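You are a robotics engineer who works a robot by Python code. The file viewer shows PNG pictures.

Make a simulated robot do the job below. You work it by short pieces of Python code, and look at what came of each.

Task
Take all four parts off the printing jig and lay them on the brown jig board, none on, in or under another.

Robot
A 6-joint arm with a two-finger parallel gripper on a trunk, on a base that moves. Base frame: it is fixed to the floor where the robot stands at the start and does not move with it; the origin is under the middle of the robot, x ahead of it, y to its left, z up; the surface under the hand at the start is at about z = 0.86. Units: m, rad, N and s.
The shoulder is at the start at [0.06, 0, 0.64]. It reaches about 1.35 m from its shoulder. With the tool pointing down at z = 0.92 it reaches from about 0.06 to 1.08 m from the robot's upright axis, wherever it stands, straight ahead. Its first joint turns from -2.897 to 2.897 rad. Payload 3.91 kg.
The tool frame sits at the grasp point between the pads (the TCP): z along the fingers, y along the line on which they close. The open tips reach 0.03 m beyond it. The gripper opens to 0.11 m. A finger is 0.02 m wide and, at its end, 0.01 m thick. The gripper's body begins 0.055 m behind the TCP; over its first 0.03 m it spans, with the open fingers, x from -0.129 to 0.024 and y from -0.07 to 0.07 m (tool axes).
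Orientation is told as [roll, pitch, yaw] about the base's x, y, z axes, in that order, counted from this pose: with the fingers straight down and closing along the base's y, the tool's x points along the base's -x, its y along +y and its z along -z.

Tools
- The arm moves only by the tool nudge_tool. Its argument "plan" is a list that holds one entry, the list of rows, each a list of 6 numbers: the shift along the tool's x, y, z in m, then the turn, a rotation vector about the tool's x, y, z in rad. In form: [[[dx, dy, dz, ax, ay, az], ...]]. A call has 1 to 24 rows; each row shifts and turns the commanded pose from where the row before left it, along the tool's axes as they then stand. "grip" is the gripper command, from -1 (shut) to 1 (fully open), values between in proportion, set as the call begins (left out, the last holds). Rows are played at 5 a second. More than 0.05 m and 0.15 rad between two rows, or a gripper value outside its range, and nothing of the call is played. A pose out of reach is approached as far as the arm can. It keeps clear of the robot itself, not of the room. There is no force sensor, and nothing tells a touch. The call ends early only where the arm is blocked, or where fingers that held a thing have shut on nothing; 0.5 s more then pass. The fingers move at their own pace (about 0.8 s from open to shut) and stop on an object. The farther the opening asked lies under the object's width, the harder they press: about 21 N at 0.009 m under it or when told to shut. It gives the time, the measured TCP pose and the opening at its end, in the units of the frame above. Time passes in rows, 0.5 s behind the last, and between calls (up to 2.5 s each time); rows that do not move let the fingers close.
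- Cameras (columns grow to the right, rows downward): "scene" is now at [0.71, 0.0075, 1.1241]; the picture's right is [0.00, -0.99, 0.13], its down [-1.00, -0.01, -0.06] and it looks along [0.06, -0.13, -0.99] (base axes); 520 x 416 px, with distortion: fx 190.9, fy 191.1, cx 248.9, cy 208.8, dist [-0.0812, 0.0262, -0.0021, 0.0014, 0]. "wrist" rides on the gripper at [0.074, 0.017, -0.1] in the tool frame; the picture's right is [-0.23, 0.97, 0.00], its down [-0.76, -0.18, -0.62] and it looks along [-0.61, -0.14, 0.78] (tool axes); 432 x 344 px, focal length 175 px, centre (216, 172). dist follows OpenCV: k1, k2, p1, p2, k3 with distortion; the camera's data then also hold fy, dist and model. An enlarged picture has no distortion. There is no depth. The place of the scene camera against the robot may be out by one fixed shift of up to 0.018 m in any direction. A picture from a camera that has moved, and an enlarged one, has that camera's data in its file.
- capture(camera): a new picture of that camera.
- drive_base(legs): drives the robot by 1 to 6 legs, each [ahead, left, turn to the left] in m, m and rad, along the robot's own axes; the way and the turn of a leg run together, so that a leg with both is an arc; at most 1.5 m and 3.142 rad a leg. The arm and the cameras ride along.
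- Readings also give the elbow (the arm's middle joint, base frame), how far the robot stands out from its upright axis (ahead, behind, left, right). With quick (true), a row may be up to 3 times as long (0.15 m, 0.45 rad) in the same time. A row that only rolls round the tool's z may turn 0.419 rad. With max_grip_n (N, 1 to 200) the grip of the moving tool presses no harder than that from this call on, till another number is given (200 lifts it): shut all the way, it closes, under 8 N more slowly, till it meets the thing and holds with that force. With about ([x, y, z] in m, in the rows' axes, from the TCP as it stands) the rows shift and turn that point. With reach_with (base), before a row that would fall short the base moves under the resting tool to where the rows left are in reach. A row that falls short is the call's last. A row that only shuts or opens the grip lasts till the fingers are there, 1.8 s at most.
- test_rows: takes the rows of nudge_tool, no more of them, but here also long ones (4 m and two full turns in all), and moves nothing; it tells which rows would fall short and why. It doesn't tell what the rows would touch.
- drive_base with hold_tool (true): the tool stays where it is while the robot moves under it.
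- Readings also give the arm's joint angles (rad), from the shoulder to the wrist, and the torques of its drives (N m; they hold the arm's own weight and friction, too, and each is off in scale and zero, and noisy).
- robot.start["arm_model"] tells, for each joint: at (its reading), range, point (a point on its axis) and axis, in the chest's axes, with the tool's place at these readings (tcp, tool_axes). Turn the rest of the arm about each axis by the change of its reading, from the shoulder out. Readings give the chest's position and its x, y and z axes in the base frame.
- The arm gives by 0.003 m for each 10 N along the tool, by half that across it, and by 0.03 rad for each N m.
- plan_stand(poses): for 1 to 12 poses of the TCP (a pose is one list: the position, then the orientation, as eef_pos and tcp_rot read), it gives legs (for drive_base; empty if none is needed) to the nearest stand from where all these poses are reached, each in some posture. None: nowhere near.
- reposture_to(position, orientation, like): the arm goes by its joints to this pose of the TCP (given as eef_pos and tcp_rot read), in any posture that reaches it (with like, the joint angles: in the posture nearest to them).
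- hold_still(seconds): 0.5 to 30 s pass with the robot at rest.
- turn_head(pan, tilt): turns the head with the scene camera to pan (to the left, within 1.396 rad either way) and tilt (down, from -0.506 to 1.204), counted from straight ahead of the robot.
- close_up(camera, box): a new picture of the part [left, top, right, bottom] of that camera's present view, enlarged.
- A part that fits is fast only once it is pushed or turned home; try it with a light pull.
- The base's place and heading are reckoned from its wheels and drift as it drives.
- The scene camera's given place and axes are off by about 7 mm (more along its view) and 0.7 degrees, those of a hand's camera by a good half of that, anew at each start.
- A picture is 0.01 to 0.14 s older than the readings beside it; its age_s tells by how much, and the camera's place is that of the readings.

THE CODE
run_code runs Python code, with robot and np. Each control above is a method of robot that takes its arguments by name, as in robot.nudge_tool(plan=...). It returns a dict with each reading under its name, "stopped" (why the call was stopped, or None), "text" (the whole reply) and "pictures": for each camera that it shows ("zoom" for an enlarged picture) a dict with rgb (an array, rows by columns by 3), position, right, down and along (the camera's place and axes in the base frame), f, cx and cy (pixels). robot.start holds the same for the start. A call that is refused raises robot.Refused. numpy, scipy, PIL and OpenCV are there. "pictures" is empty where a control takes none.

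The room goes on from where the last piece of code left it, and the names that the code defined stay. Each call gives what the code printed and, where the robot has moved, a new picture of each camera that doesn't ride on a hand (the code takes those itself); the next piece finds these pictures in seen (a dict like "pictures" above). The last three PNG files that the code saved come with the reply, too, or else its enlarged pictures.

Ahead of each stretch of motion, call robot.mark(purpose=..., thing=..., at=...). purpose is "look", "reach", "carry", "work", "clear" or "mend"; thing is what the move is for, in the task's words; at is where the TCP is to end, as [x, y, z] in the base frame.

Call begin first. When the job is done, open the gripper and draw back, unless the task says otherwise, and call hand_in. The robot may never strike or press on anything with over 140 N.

Request:
begin()

```text
The code runs in /workdir/runs/start0.
clock: 0.0
eef_pos: [0.5934, 0.022, 1.1072]
tcp_rot: [0.001, 0.002, 0.0]
grip_width: 0.1102
joint angles: [-0.042, -0.099, 0.0, 1.607, 0.0, 1.632, 0.042]
joint torques: [0.42, -21.61, -0.42, -21.98, 0.07, -0.46, 0.25]
elbow: [0.0472, 0.0008, 1.2352]
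robot x, y, heading: [-0.0024, -0.0025, 0.002]
stands out: [0.725, 0.305, 0.305, 0.305]
chest position: [0.0614, -0.0004, 0.6392]
chest axes: [[1.0, 0.0, -0.0025], [0.0, 1.0, -0.0001], [0.0025, 0.0001, 1.0]]
head pan, tilt: [-0.133, -0.058]
at 0 s; pictures: scene
```

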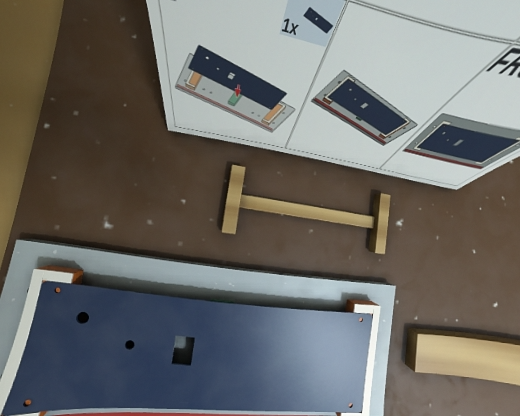

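```python
from PIL import Image
import json
print({k:v for k,v in robot.start.items() if k not in('pictures',)})
def save(p,name,s=2):
    im=Image.fromarray(p['rgb']); im=im.resize((int(im.width*s),int(im.height*s)),Image.LANCZOS); im.save(name)
def info(p): print({k:v for k,v in p.items() if k!='rgb'})
r=robot.capture(camera='wrist'); w0=r['pictures']['wrist']; info(w0); save(w0,'w0.png')
r=robot.capture(camera='scene'); s0=r['pictures']['scene']; info(s0); save(s0,'s0.png')
```

```text
{'stopped': None, 'text': 'clock: 0.0\neef_pos: [0.5934, 0.022, 1.1072]\ntcp_rot: [0.001, 0.002, 0.0]\ngrip_width: 0.1102\njoint angles: [-0.042, -0.099, 0.0, 1.607, 0.0, 1.632, 0.042]\njoint torques: [0.42, -21.61, -0.42, -21.98, 0.07, -0.46, 0.25]\nelbow: [0.0472, 0.0008, 1.2352]\nrobot x, y, heading: [-0.0024, -0.0025, 0.002]\nstands out: [0.725, 0.305, 0.305, 0.305]\nchest position: [0.0614, -0.0004, 0.6392]\nchest axes: [[1.0, 0.0, -0.0025], [0.0, 1.0, -0.0001], [0.0025, 0.0001, 1.0]]\nhead pan, tilt: [-0.133, -0.058]', 'clock': 0.0, 'eef_pos': [0.5934, 0.022, 1.1072], 'tcp_rot': [0.001, 0.002, 0.0], 'grip_width': 0.1102, 'joint angles': [-0.042, -0.099, 0.0, 1.607, 0.0, 1.632, 0.042], 'joint torques': [0.42, -21.61, -0.42, -21.98, 0.07, -0.46, 0.25], 'elbow': [0.0472, 0.0008, 1.2352], 'robot x, y, heading': [-0.0024, -0.0025, 0.002], 'stands out': [0.725, 0.305, 0.305, 0.305], 'chest position': [0.0614, -0.0004, 0.6392], 'chest axes': [[1.0, 0.0, -0.0025], [0.0, 1.0, -0.0001], [0.0025, 0.0001, 1.0]], 'head pan, tilt': [-0.133, -0.058], 'arm_model': {'at': [-0.04241, -0.09879, 0.0, 1.6071, -0.00017, 1.63171, 0.04241], 'range': [[-2.86234, 2.86234], [-1.46608, 2.05949], [0.0, 0.0], [0.03491, 2.56563], [-2.86234, 2.86234], [-2.00713, 2.00713], [-3.00197, 3.00197]], 'point': [[-0.0012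, 0.0, -0.1493], [-0.0016, 0.0, 0.0007], [-0.0196, -0.0008, 0.1776], [-0.0156, -0.0006, 0.5951], [0.156, 0.0067, 0.6526], [0.5269, 0.0224, 0.6769], [0.5272, 0.0224, 0.6069]], 'axis': [[0.0025, 0.0001, -1.0], [-0.0424, 0.9991, 0.0], [0.0, 0.0, 0.0], [-0.0424, 0.9991, 0.0], [0.997, 0.0423, 0.0651], [-0.0423, 0.9991, -0.0002], [0.0042, 0.0, -1.0]], 'slides': [False, False, False, False, False, False, False], 'tcp': [0.5278, 0.0224, 0.4719], 'tool_axes': [[-1.0, 0.0, -0.0042], [0.0, 1.0, 0.0], [0.0042, 0.0, -1.0]]}}
{'position': array([0.5202, 0.0409, 1.2088]), 'right': array([2.278e-01, 9.737e-01, 3.000e-04]), 'down': array([ 0.7618, -0.1784,  0.6227]), 'along': array([ 0.6064, -0.1416, -0.7824]), 'f': 174.7, 'cx': 216.0, 'cy': 172.0, 'age_s': 0.086}
{'position': array([0.71  , 0.0075, 1.1241]), 'right': array([ 1.000e-04, -9.913e-01,  1.318e-01]), 'down': array([-0.9984, -0.0075, -0.0554]), 'along': array([ 0.0559, -0.1316, -0.9897]), 'f': 190.9, 'cx': 248.9, 'cy': 208.8, 'fy': 191.1, 'dist': array([-0.0812,  0.0262, -0.0021,  0.0014,  0.    ]), 'model': 'radial', 'age_s': 0.089}
at 0 s; pictures: w0.png, s0.png
```

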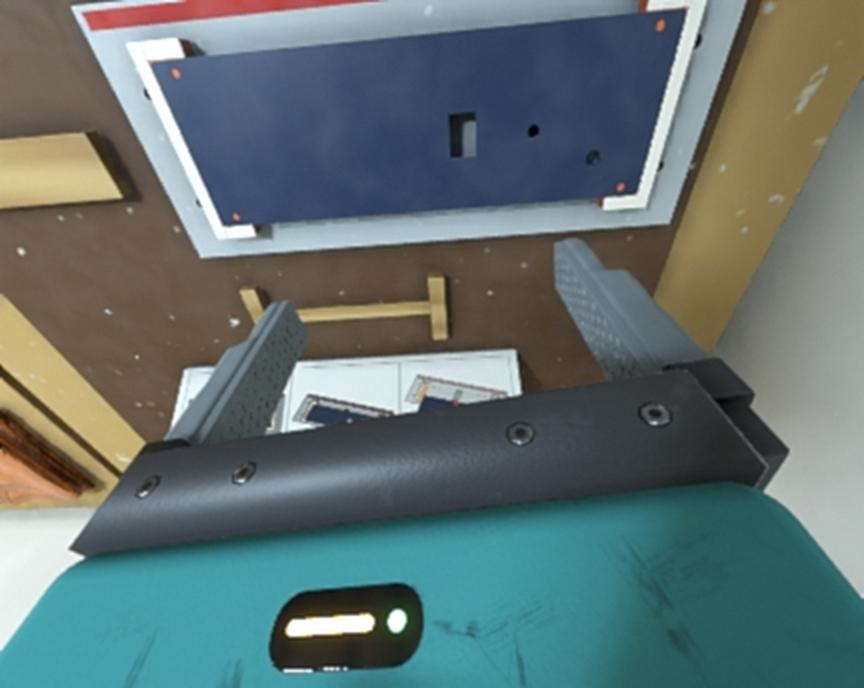

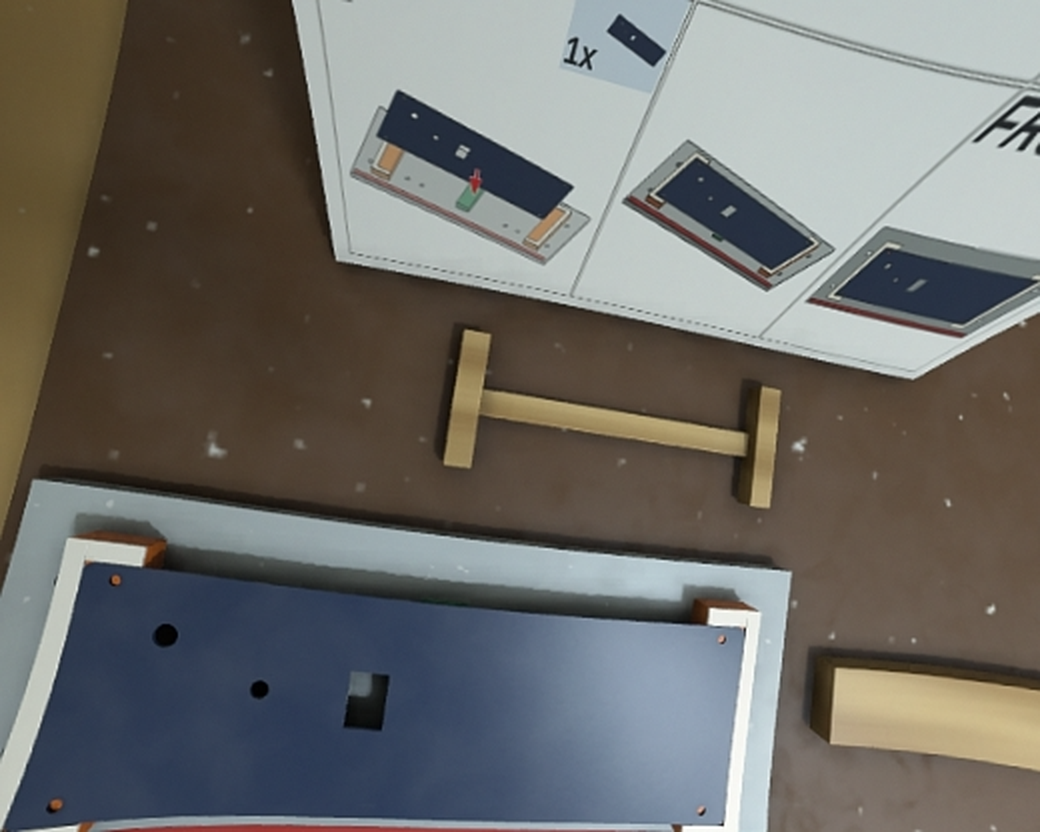

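```python
def zoom(cam,box,name,s=1.5):
    r=robot.close_up(camera=cam,box=box); p=r['pictures']['zoom']; save(p,name,s); return p
z=zoom('scene',[160,0,340,144],'z1.png'); print(z['rgb'].shape); info(z)
z=zoom('scene',[300,40,520,216],'z2.png')
z=zoom('scene',[0,220,245,416],'z3.png')
```

```text
(417, 520, 3)
{'position': array([0.71  , 0.0075, 1.1241]), 'right': array([ 1.000e-04, -9.913e-01,  1.318e-01]), 'down': array([-0.9984, -0.0075, -0.0554]), 'along': array([ 0.0559, -0.1316, -0.9897]), 'f': 511.1, 'cx': 258.2, 'cy': 591.8, 'age_s': 0.089}
at 0 s; pictures: z1.png, z2.png, z3.png
```

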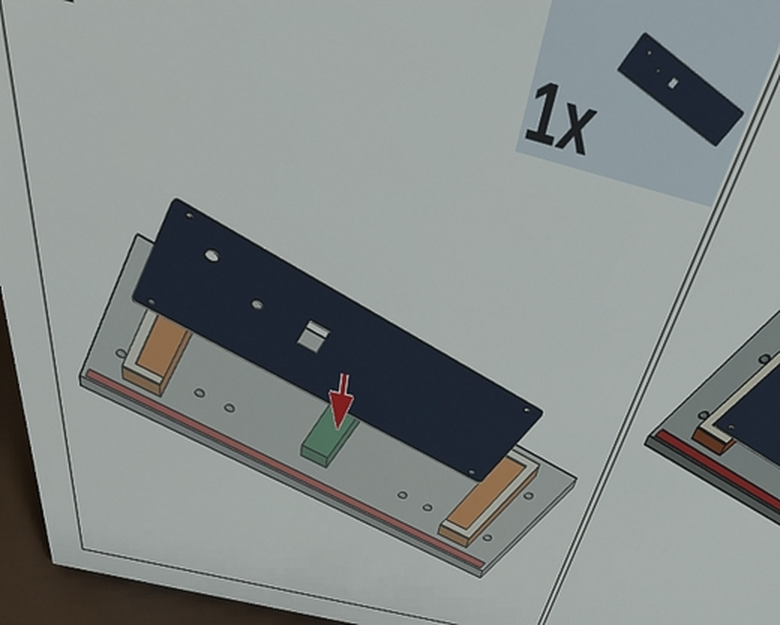

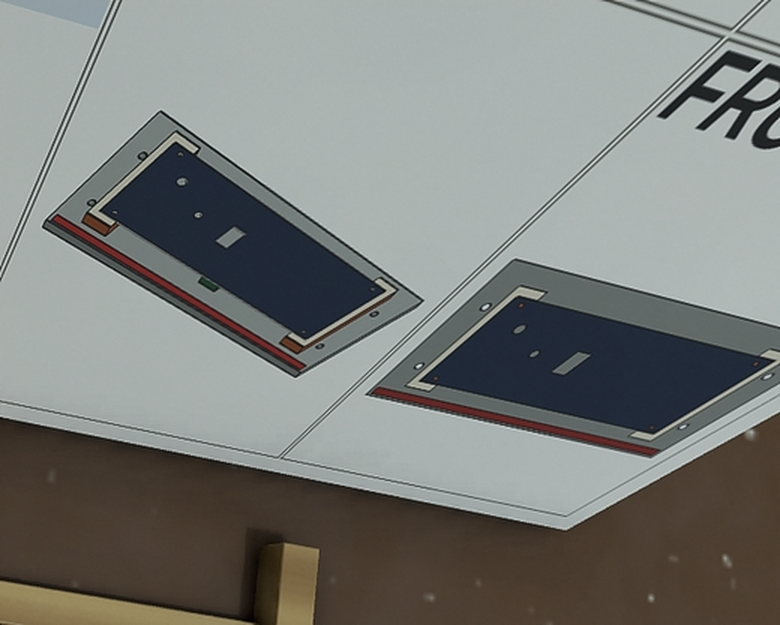

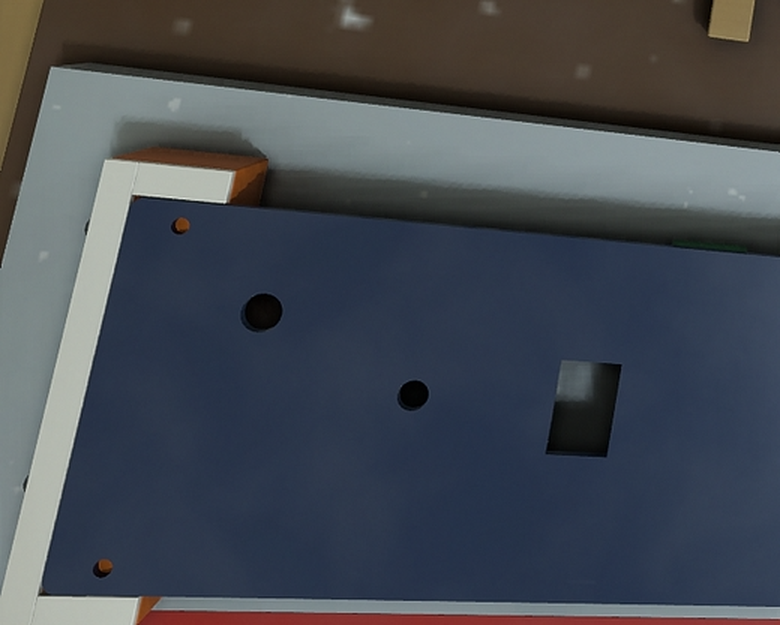

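```python
robot.mark(purpose='look',thing='instruction sheet and brown jig board',at=[0.5934,0.022,1.1072])
r=robot.turn_head(pan=-0.35,tilt=-0.5); print(r['text']); s1=r['pictures']['scene']; info(s1); save(s1,'s1.png')
```

```text
clock: 1.3
eef_pos: [0.5935, 0.0221, 1.1071]
tcp_rot: [0.001, 0.002, 0.0]
grip_width: 0.1102
joint angles: [-0.042, -0.098, 0.0, 1.607, 0.0, 1.632, 0.042]
joint torques: [0.57, -21.64, -0.57, -21.79, 0.06, -0.44, 0.3]
elbow: [0.0472, 0.0008, 1.2352]
robot x, y, heading: [-0.0024, -0.0025, 0.002]
stands out: [0.757, 0.305, 0.305, 0.305]
chest position: [0.0614, -0.0004, 0.6392]
chest axes: [[1.0, 0.0, -0.0025], [0.0, 1.0, -0.0001], [0.0025, 0.0001, 1.0]]
head pan, tilt: [-0.351, -0.501]
Traceback (most recent call last):
  File "code3", line 3, in <module>
    r=robot.turn_head(pan=-0.35,tilt=-0.5); print(r['text']); s1=r['pictures']['scene']; info(s1); save(s1,'s1.png')
                                                                 ~~~~~~~~~~~~~^^^^^^^^^
KeyError: 'scene'
at 1 s; pictures: scene
```

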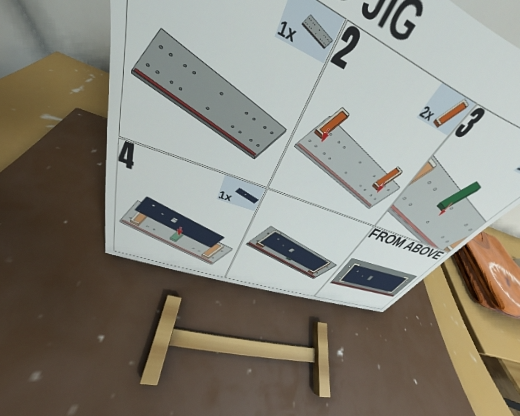

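```python
s1=seen['scene']; info(s1)
z=zoom('scene',[280,80,450,216],'z1.png',2)
z=zoom('scene',[370,100,520,250],'z2.png',2)
z=zoom('scene',[110,0,350,190],'z3.png',2)
```

```text
{'position': array([ 0.7563, -0.0082,  1.153 ]), 'right': array([ 6.000e-04, -9.391e-01,  3.437e-01]), 'down': array([-0.8782, -0.1649, -0.449 ]), 'along': array([ 0.4783, -0.3016, -0.8248]), 'f': 190.9, 'cx': 248.9, 'cy': 208.8, 'fy': 191.1, 'dist': array([-0.0812,  0.0262, -0.0021,  0.0014,  0.    ]), 'model': 'radial', 'age_s': 0.083}
at 1 s; pictures: z1.png, z2.png, z3.png
```

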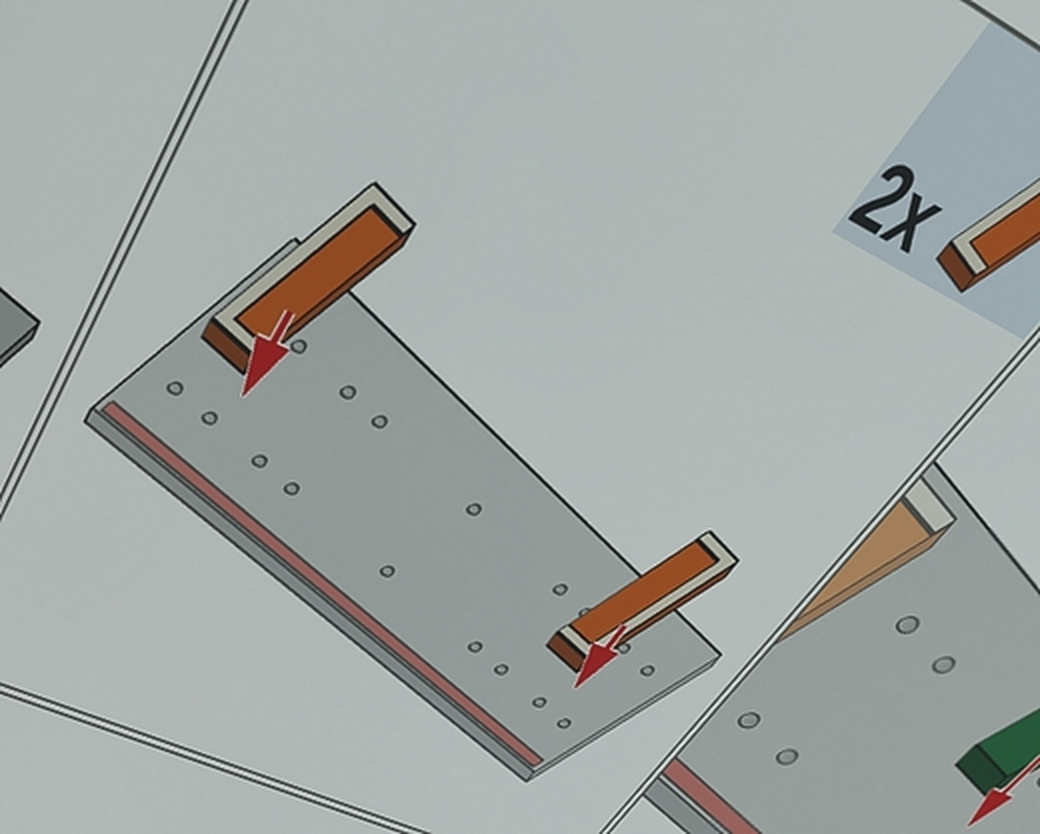

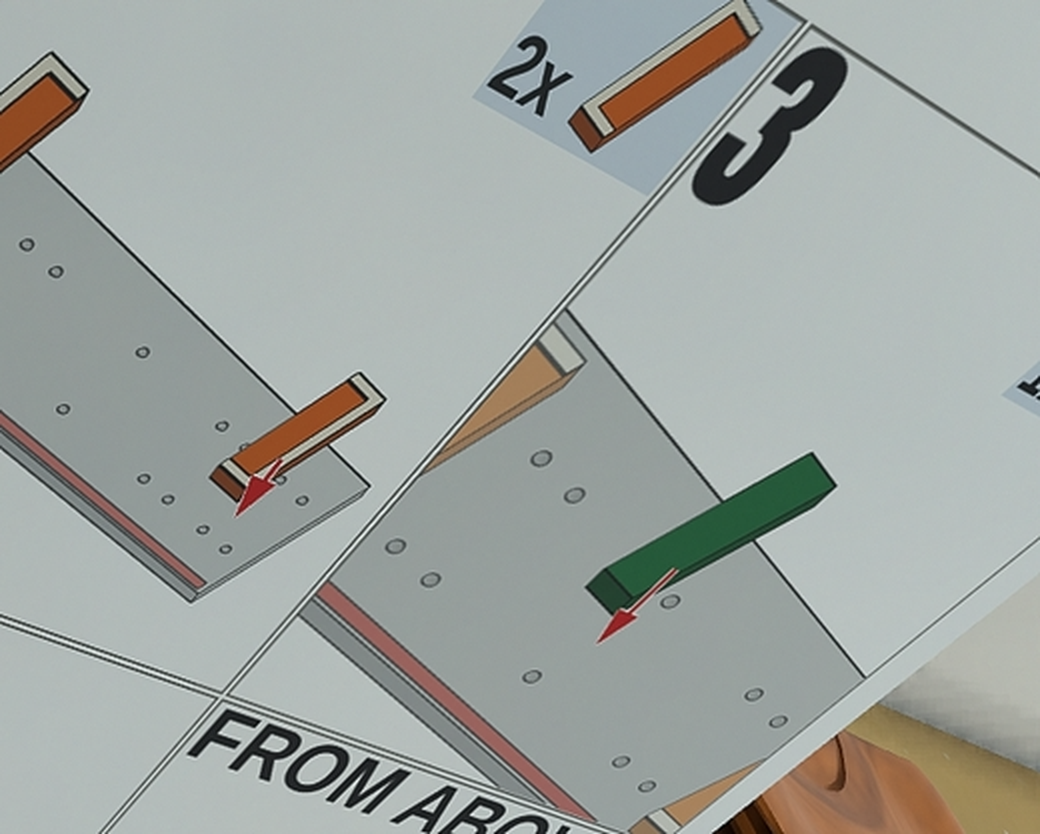

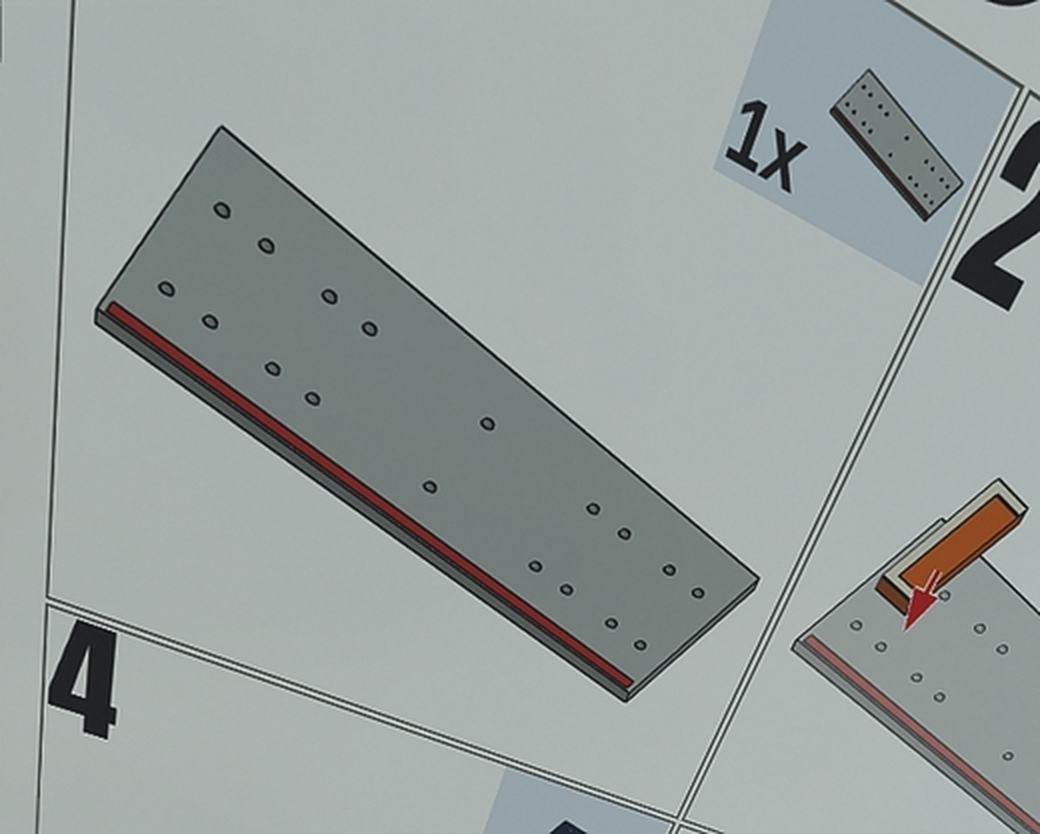

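```python
r=robot.turn_head(pan=-0.65,tilt=0.35)
s2=robot.capture(camera='scene')['pictures']['scene']; info(s2); save(s2,'s2.png')
```

```text
{'position': array([ 0.6621, -0.0485,  1.1439]), 'right': array([ 0.0011, -0.7962,  0.605 ]), 'down': array([-0.9383,  0.2084,  0.276 ]), 'along': array([-0.3458, -0.568 , -0.7469]), 'f': 190.9, 'cx': 248.9, 'cy': 208.8, 'fy': 191.1, 'dist': array([-0.0812,  0.0262, -0.0021,  0.0014,  0.    ]), 'model': 'radial', 'age_s': 0.092}
at 3 s; pictures: scene, s2.png
```

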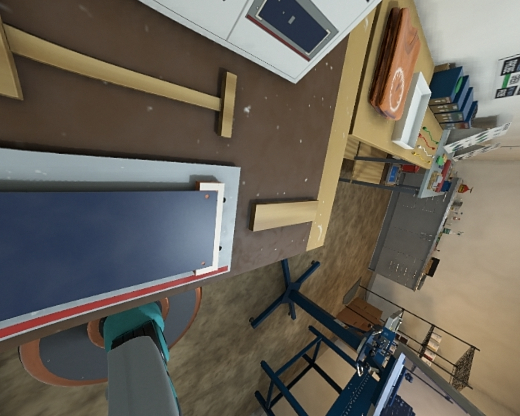

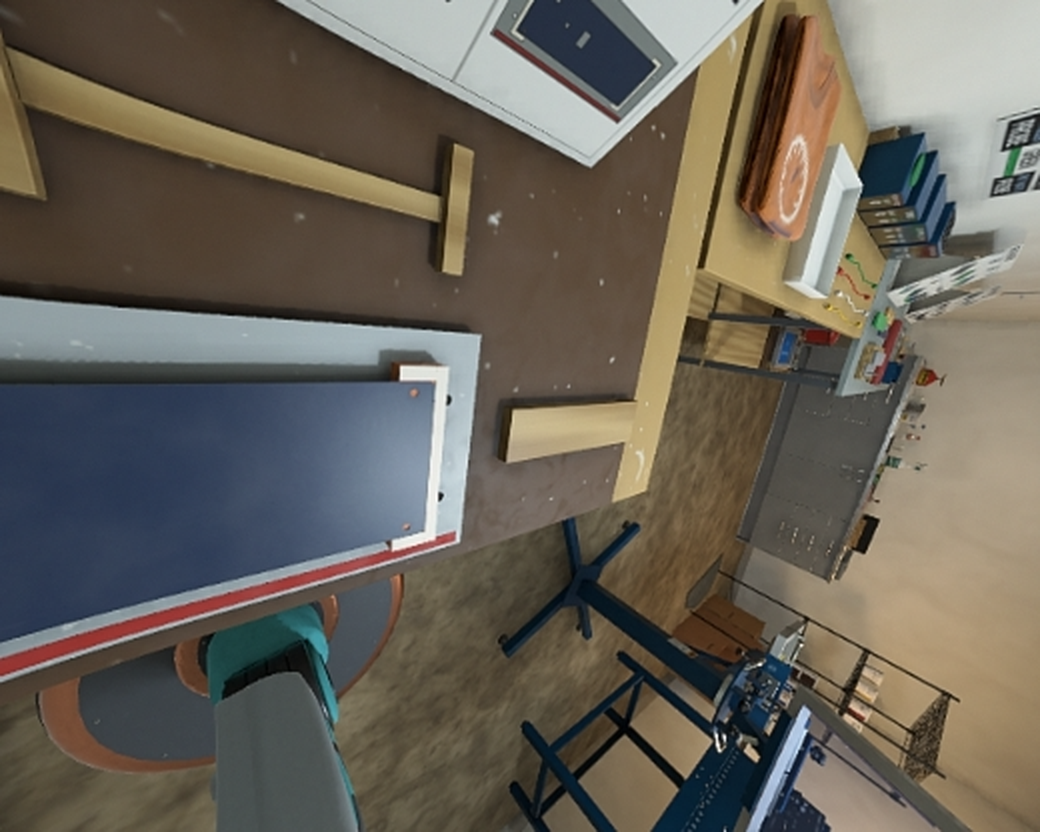

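```python
import cv2
print(r['text'])
def proj(p,P):
    P=np.atleast_2d(np.array(P,float))-p['position']
    z=P@p['along']; x=P@p['right']/z; y=P@p['down']/z
    if 'dist' in p:
        k1,k2,p1,p2,k3=p['dist']; r2=x*x+y*y; k=1+k1*r2+k2*r2**2+k3*r2**3
        x,y=x*k+2*p1*x*y+p2*(r2+2*x*x), y*k+p1*(r2+2*y*y)+2*p2*x*y
    u=p['f']*x+p['cx']; v=p.get('fy',p['f'])*y+p['cy']
    u=np.where(z>0,u,-1e4)
    return np.stack([u,v],1)
def ray(p,u,v):
    if 'dist' in p:
        K=np.array([[p['f'],0,p['cx']],[0,p['fy'],p['cy']],[0,0,1]])
        x,y=cv2.undistortPointsIter(np.array([[[u,v]]],float),K,np.array(p['dist']),None,None,(3,100,1e-9))[0,0]
    else: x=(u-p['cx'])/p['f']; y=(v-p['cy'])/p['f']
    d=p['along']+x*p['right']+y*p['down']; return d/np.linalg.norm(d)
def onz(p,u,v,z):
    d=ray(p,u,v); return p['position']+d*(z-p['position'][2])/d[2]
def tri(obs):
    A=np.zeros((3,3));b=np.zeros(3)
    for p,u,v in obs:
        d=ray(p,u,v);M=np.eye(3)-np.outer(d,d);A+=M;b+=M@p['position']
    X=np.linalg.solve(A,b)
    e=[np.linalg.norm(np.cross(X-p['position'],ray(p,u,v))) for p,u,v in obs]
    return X.round(4),np.round(e,4)
def ortho(p,z,xr,yr,res=0.001,grid=0.05):
    xs=np.arange(xr[1],xr[0],-res); ys=np.arange(yr[1],yr[0],-res)
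    X,Y=np.meshgrid(xs,ys,indexing='ij'); uv=proj(p,np.stack([X.ravel(),Y.ravel(),np.full(X.size,z)],1)).reshape(X.shape+(2,)).astype(np.float32)
    im=cv2.remap(np.ascontiguousarray(p['rgb']),uv[...,0],uv[...,1],cv2.INTER_CUBIC)
    if grid:
        o=im.copy()
        for x in np.arange(np.ceil(xr[0]/grid)*grid,xr[1],grid):
            i=int(round((xr[1]-x)/res)); cv2.line(o,(0,i),(im.shape[1],i),(0,255,255),1); cv2.putText(im,'%.2f'%x,(2,i-2),0,0.4,(255,255,0),1); cv2.putText(o,'%.2f'%x,(2,i-2),0,0.4,(255,255,0),1)
        for y in np.arange(np.ceil(yr[0]/grid)*grid,yr[1],grid):
            j=int(round((yr[1]-y)/res)); cv2.line(o,(j,0),(j,im.shape[0]),(0,255,255),1); cv2.putText(im,'%.2f'%y,(j+2,12),0,0.4,(255,255,0),1); cv2.putText(o,'%.2f'%y,(j+2,12),0,0.4,(255,255,0),1)
        im=cv2.addWeighted(im,0.65,o,0.35,0)
    return im
for n,p in (('o0',s1),('o1',s2),('o2',w0)):
    Image.fromarray(ortho(p,0.86,(0.35,1.15),(-0.65,0.5))).save(n+'.png')
for name,a,b in [('far-left hole',(621,187),(116,580)),('far-right hole',(236,217),(722,639)),('near-left hole',(660,25),(56,805)),('near-right hole',(176,73),(702,811)),('base far-left',(669,224),(33,480)),('base far-right',(201,258),(790,573)),('H near-left',(443,277),(444,465))]:
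    print(name,tri([(w0,a[0]/2,a[1]/2),(s0,b[0]/2,b[1]/2)]))
```

```text
clock: 2.9
eef_pos: [0.5935, 0.0221, 1.1071]
tcp_rot: [0.001, 0.002, 0.0]
grip_width: 0.1102
joint angles: [-0.042, -0.098, 0.0, 1.607, 0.0, 1.632, 0.042]
joint torques: [0.3, -21.44, -0.47, -22.04, -0.02, -0.41, 0.3]
elbow: [0.0472, 0.0008, 1.2352]
robot x, y, heading: [-0.0024, -0.0025, 0.002]
stands out: [0.71, 0.305, 0.305, 0.305]
chest position: [0.0614, -0.0004, 0.6392]
chest axes: [[1.0, 0.0, -0.0025], [0.0, 1.0, -0.0001], [0.0025, 0.0001, 1.0]]
head pan, tilt: [-0.649, 0.351]
far-left hole (array([0.6332, 0.1779, 0.9058]), array([0.0043, 0.0043]))
far-right hole (array([ 0.5831, -0.1554,  0.9058]), array([0.0079, 0.0079]))
near-left hole (array([0.5346, 0.1881, 0.9136]), array([0.0036, 0.0036]))
near-right hole (array([ 0.4854, -0.136 ,  0.9122]), array([0.0079, 0.0079]))
base far-left (array([0.6835, 0.2314, 0.8913]), array([0.0055, 0.0055]))
base far-right (array([ 0.6146, -0.2204,  0.8913]), array([0.0079, 0.0079]))
H near-left (array([0.6934, 0.0109, 0.8743]), array([0.0015, 0.0015]))
at 3 s; pictures: o0.png, o1.png, o2.png
```

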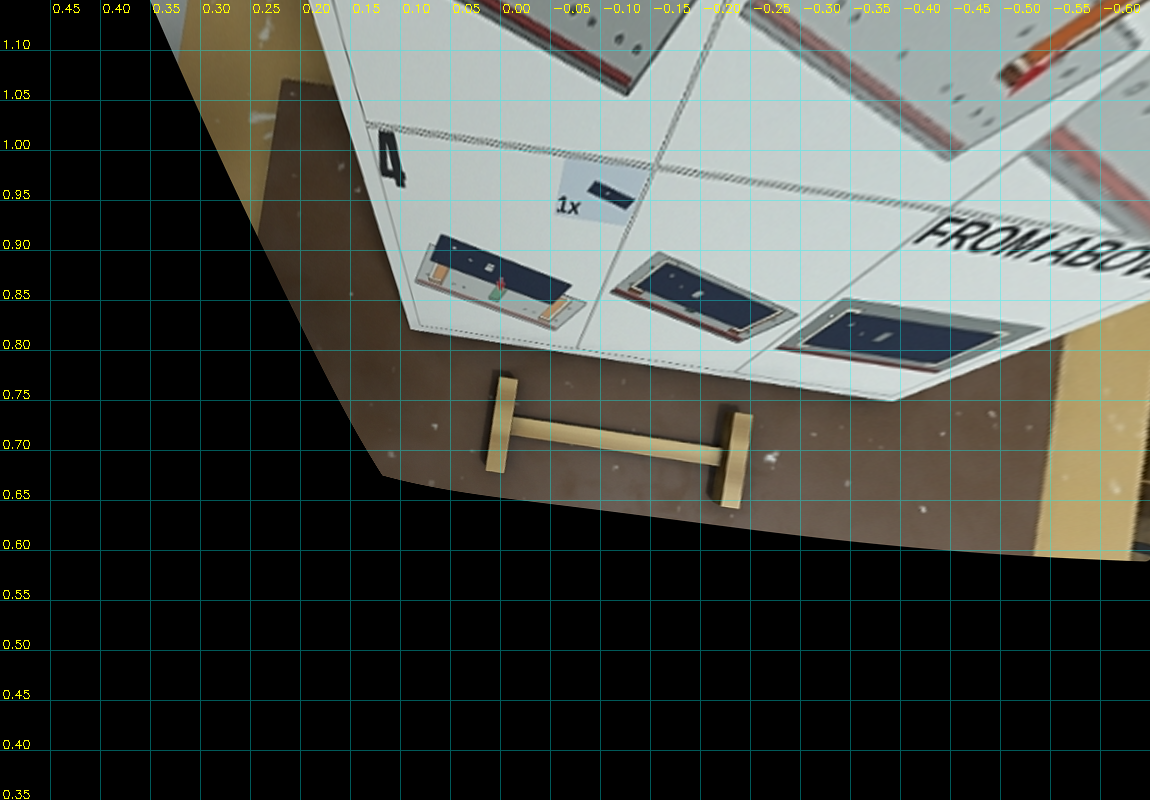

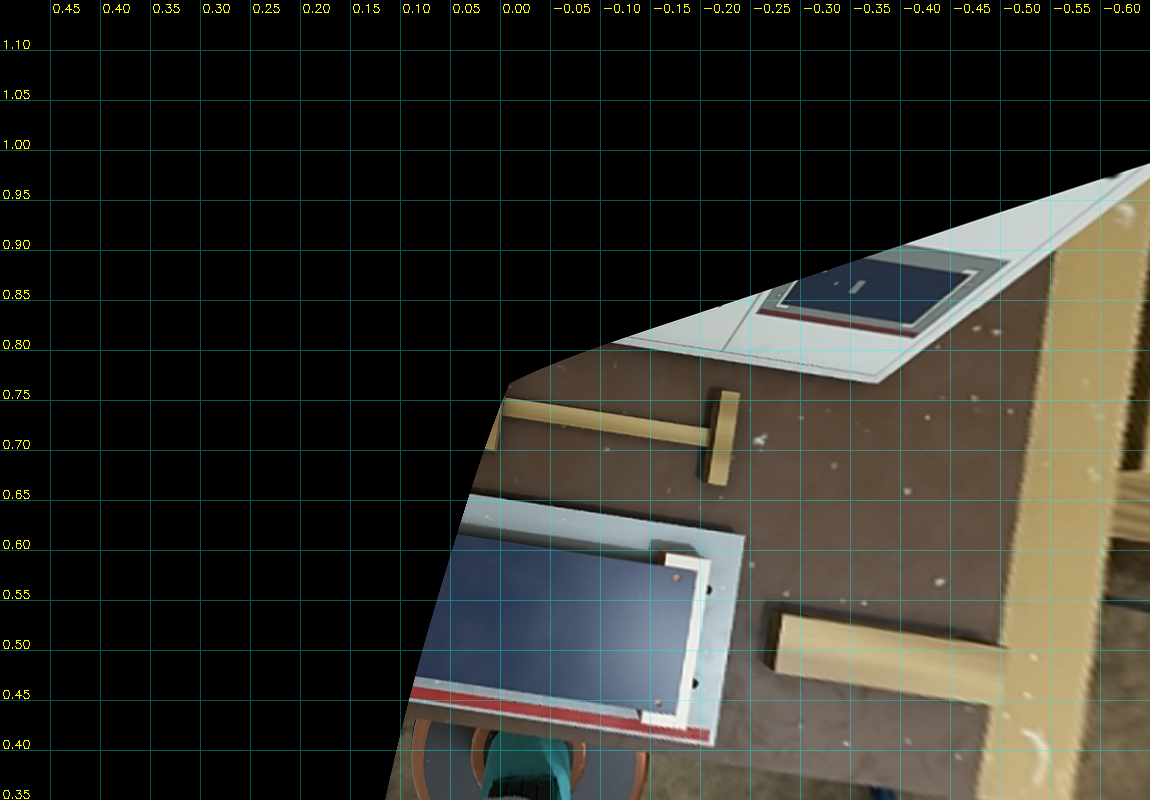

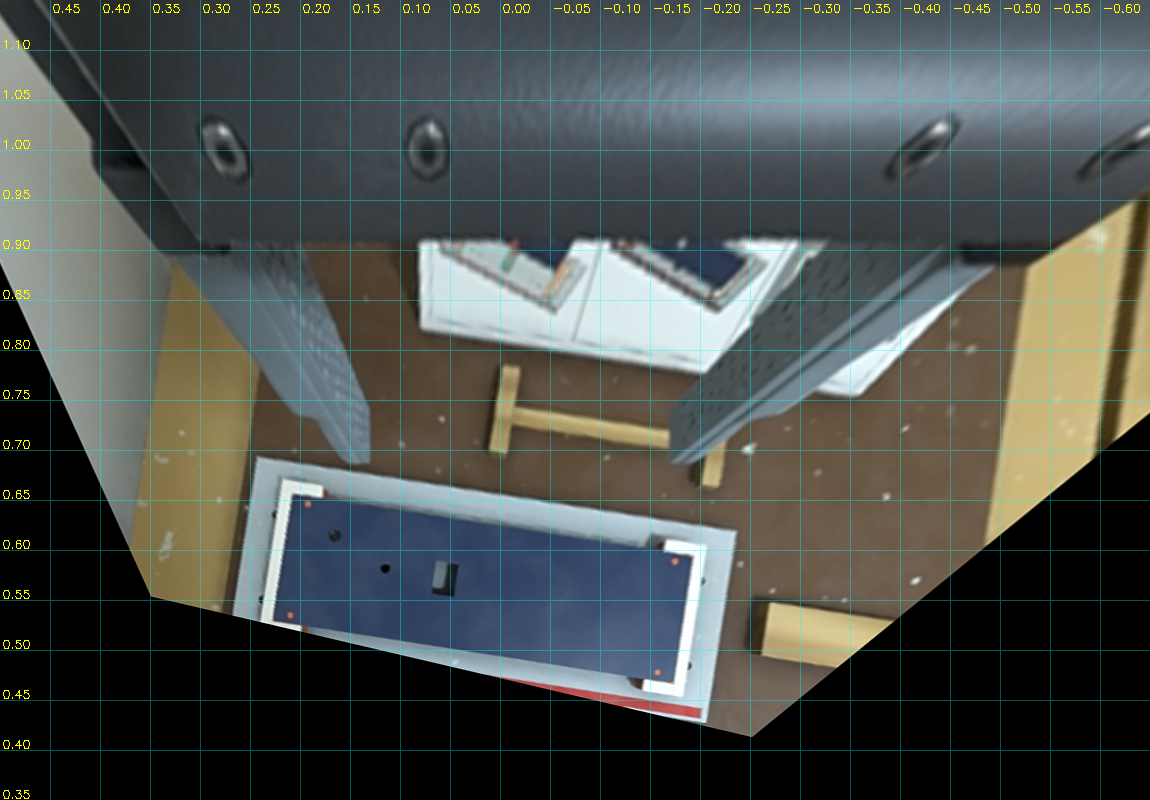

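```python
st0=robot.start
robot.mark(purpose='look',thing='printing jig',at=[0.5934,0.022,1.1072])
# enlarged tiles of the present view, for calibration
def tiles(cam,boxes):
    return [robot.close_up(camera=cam,box=b)['pictures']['zoom'] for b in boxes]
T2=tiles('scene',[[0,0,175,140],[170,20,345,160],[0,130,175,270],[170,130,345,270],[0,240,175,380]])
r=robot.turn_head(pan=0.1,tilt=0.4); print(r['text'])
s3=robot.capture(camera='scene')['pictures']['scene']; info(s3); save(s3,'s3.png')
save(T2[3],'t.png',2)
```

```text
clock: 4.4
eef_pos: [0.5936, 0.0221, 1.1071]
tcp_rot: [0.001, 0.002, 0.0]
grip_width: 0.1102
joint angles: [-0.042, -0.098, 0.0, 1.607, 0.0, 1.632, 0.042]
joint torques: [0.78, -21.51, -0.56, -21.8, 0.04, -0.39, 0.27]
elbow: [0.0472, 0.0008, 1.2352]
robot x, y, heading: [-0.0024, -0.0025, 0.002]
stands out: [0.708, 0.305, 0.305, 0.305]
chest position: [0.0614, -0.0004, 0.6392]
chest axes: [[1.0, 0.0, -0.0025], [0.0, 1.0, -0.0001], [0.0025, 0.0001, 1.0]]
head pan, tilt: [0.099, 0.398]
{'position': array([0.6565, 0.0343, 1.1214]), 'right': array([-2.00e-04, -9.95e-01, -9.96e-02]), 'down': array([-0.9208, -0.0387,  0.388 ]), 'along': array([-0.3899,  0.0918, -0.9163]), 'f': 190.9, 'cx': 248.9, 'cy': 208.8, 'fy': 191.1, 'dist': array([-0.0812,  0.0262, -0.0021,  0.0014,  0.    ]), 'model': 'radial', 'age_s': 0.098}
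at 4 s; pictures: scene, s3.png, t.png
```

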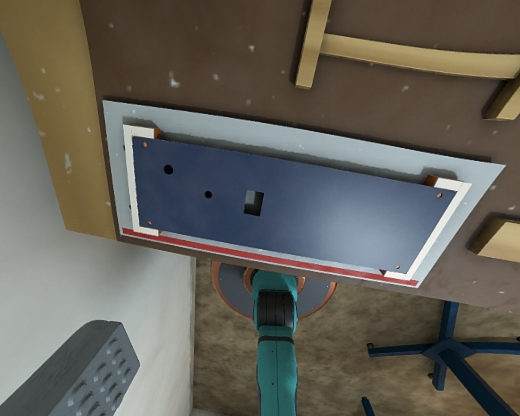

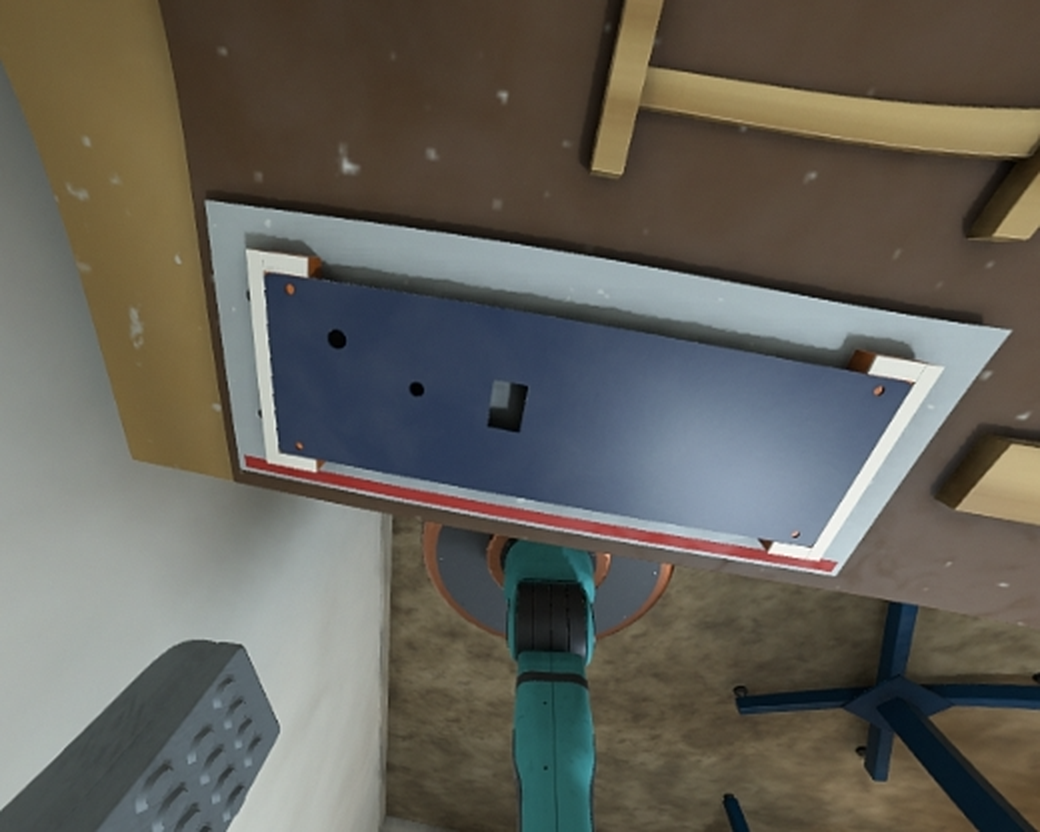

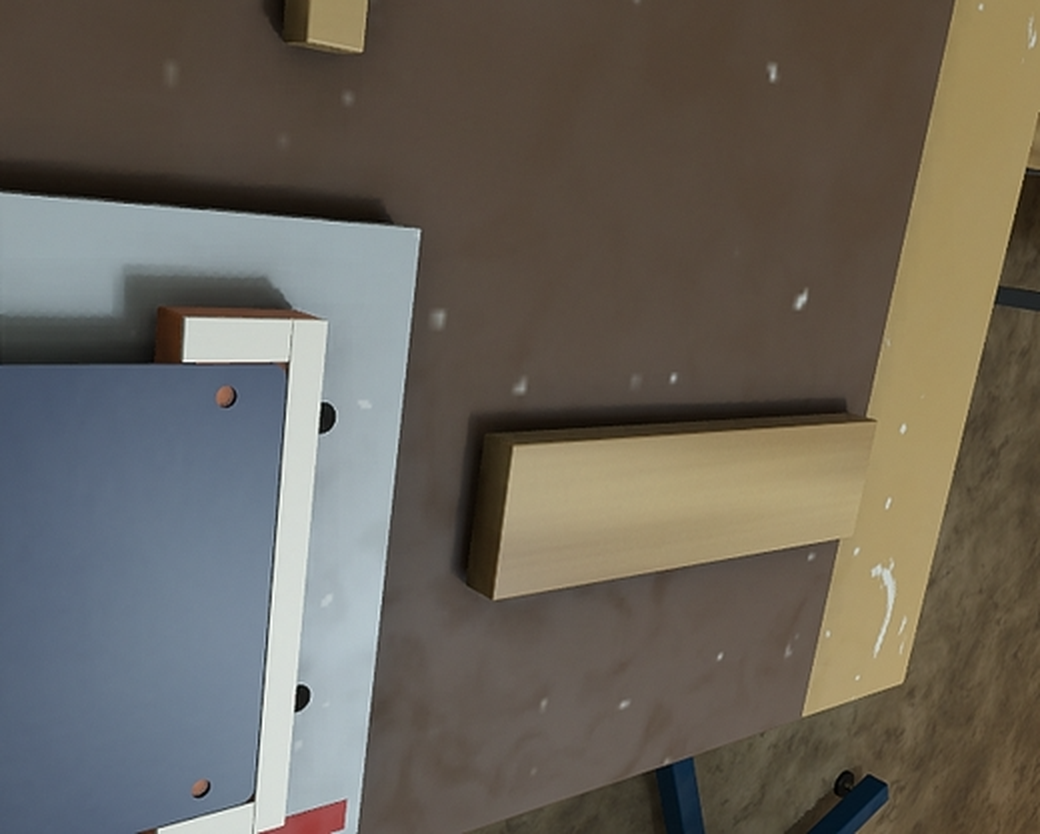

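```python
A1=zoom('scene',[90,60,290,250],'z1.png',2)
A2=zoom('scene',[350,140,520,300],'z2.png',2)
A3=zoom('scene',[0,290,160,416],'z3.png',2)
```

```text
at 4 s; pictures: z1.png, z2.png, z3.png
```

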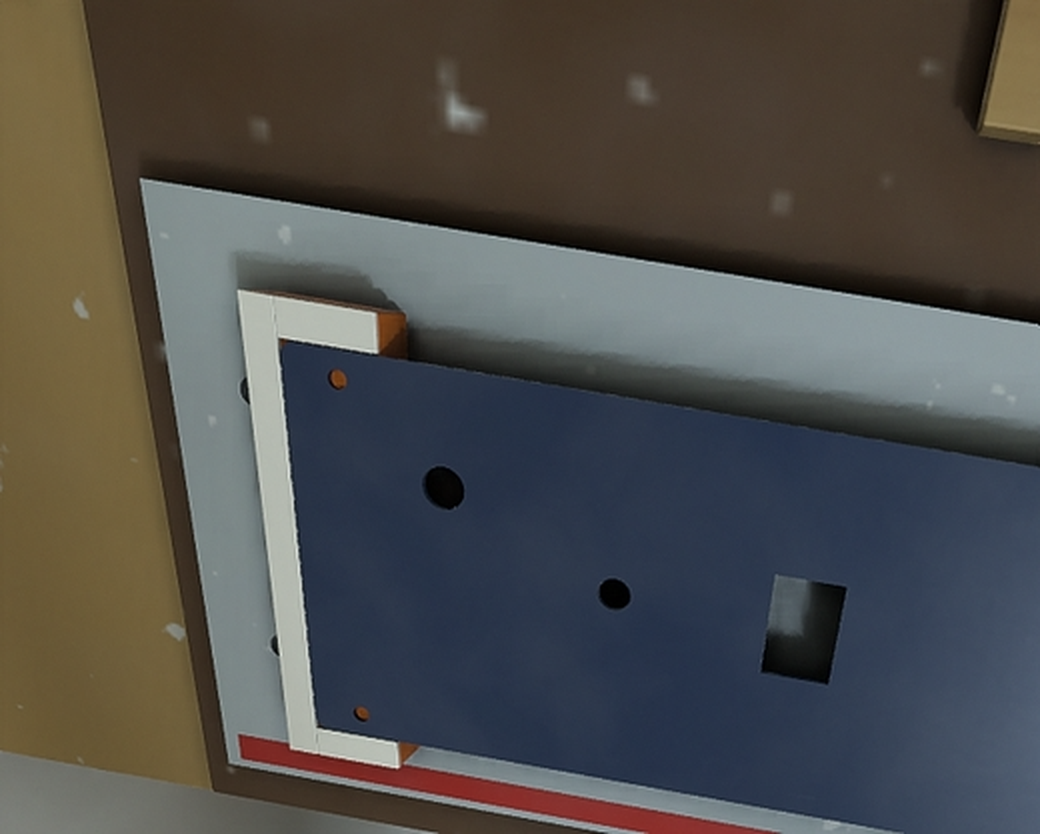

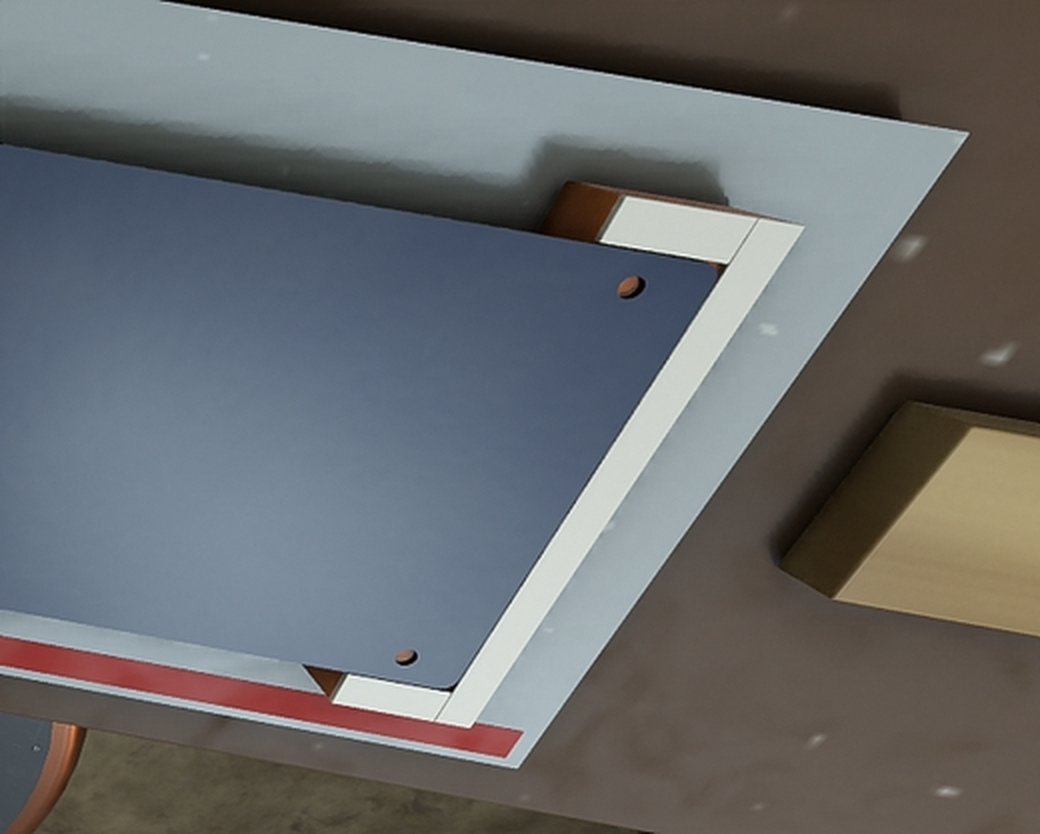

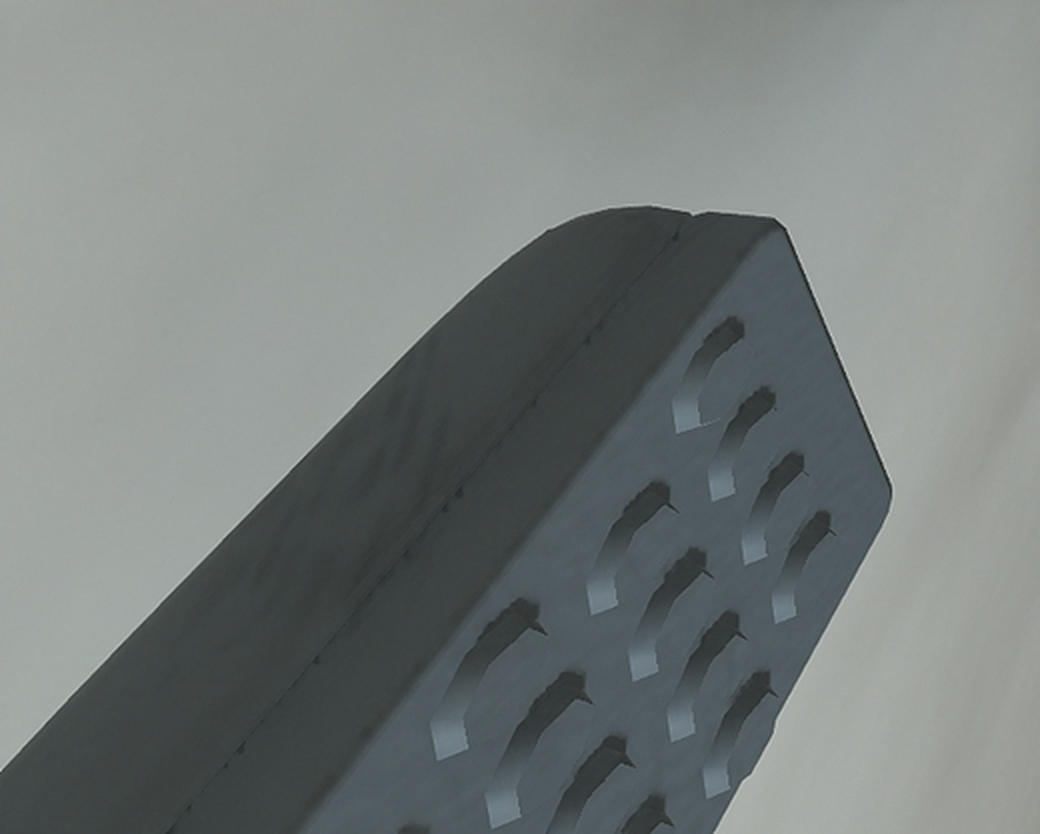

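```python
B1=zoom('wrist',[200,0,380,180],'z1.png',2.5)
B2=zoom('wrist',[0,0,170,170],'z2.png',2.5)
info(B1);info(B2);print(B1['rgb'].shape)
```

```text
{'position': array([0.5204, 0.041 , 1.2087]), 'right': array([ 2.278e-01,  9.738e-01, -1.000e-04]), 'down': array([ 0.7625, -0.1783,  0.622 ]), 'along': array([ 0.6056, -0.1417, -0.783 ]), 'f': 333.9, 'cx': 74.6, 'cy': 328.7, 'age_s': 0.095}
{'position': array([0.5204, 0.041 , 1.2087]), 'right': array([ 2.278e-01,  9.738e-01, -1.000e-04]), 'down': array([ 0.7625, -0.1783,  0.622 ]), 'along': array([ 0.6056, -0.1417, -0.783 ]), 'f': 353.5, 'cx': 437.1, 'cy': 348.0, 'age_s': 0.095}
(344, 432, 3)
at 4 s; pictures: z1.png, z2.png
```

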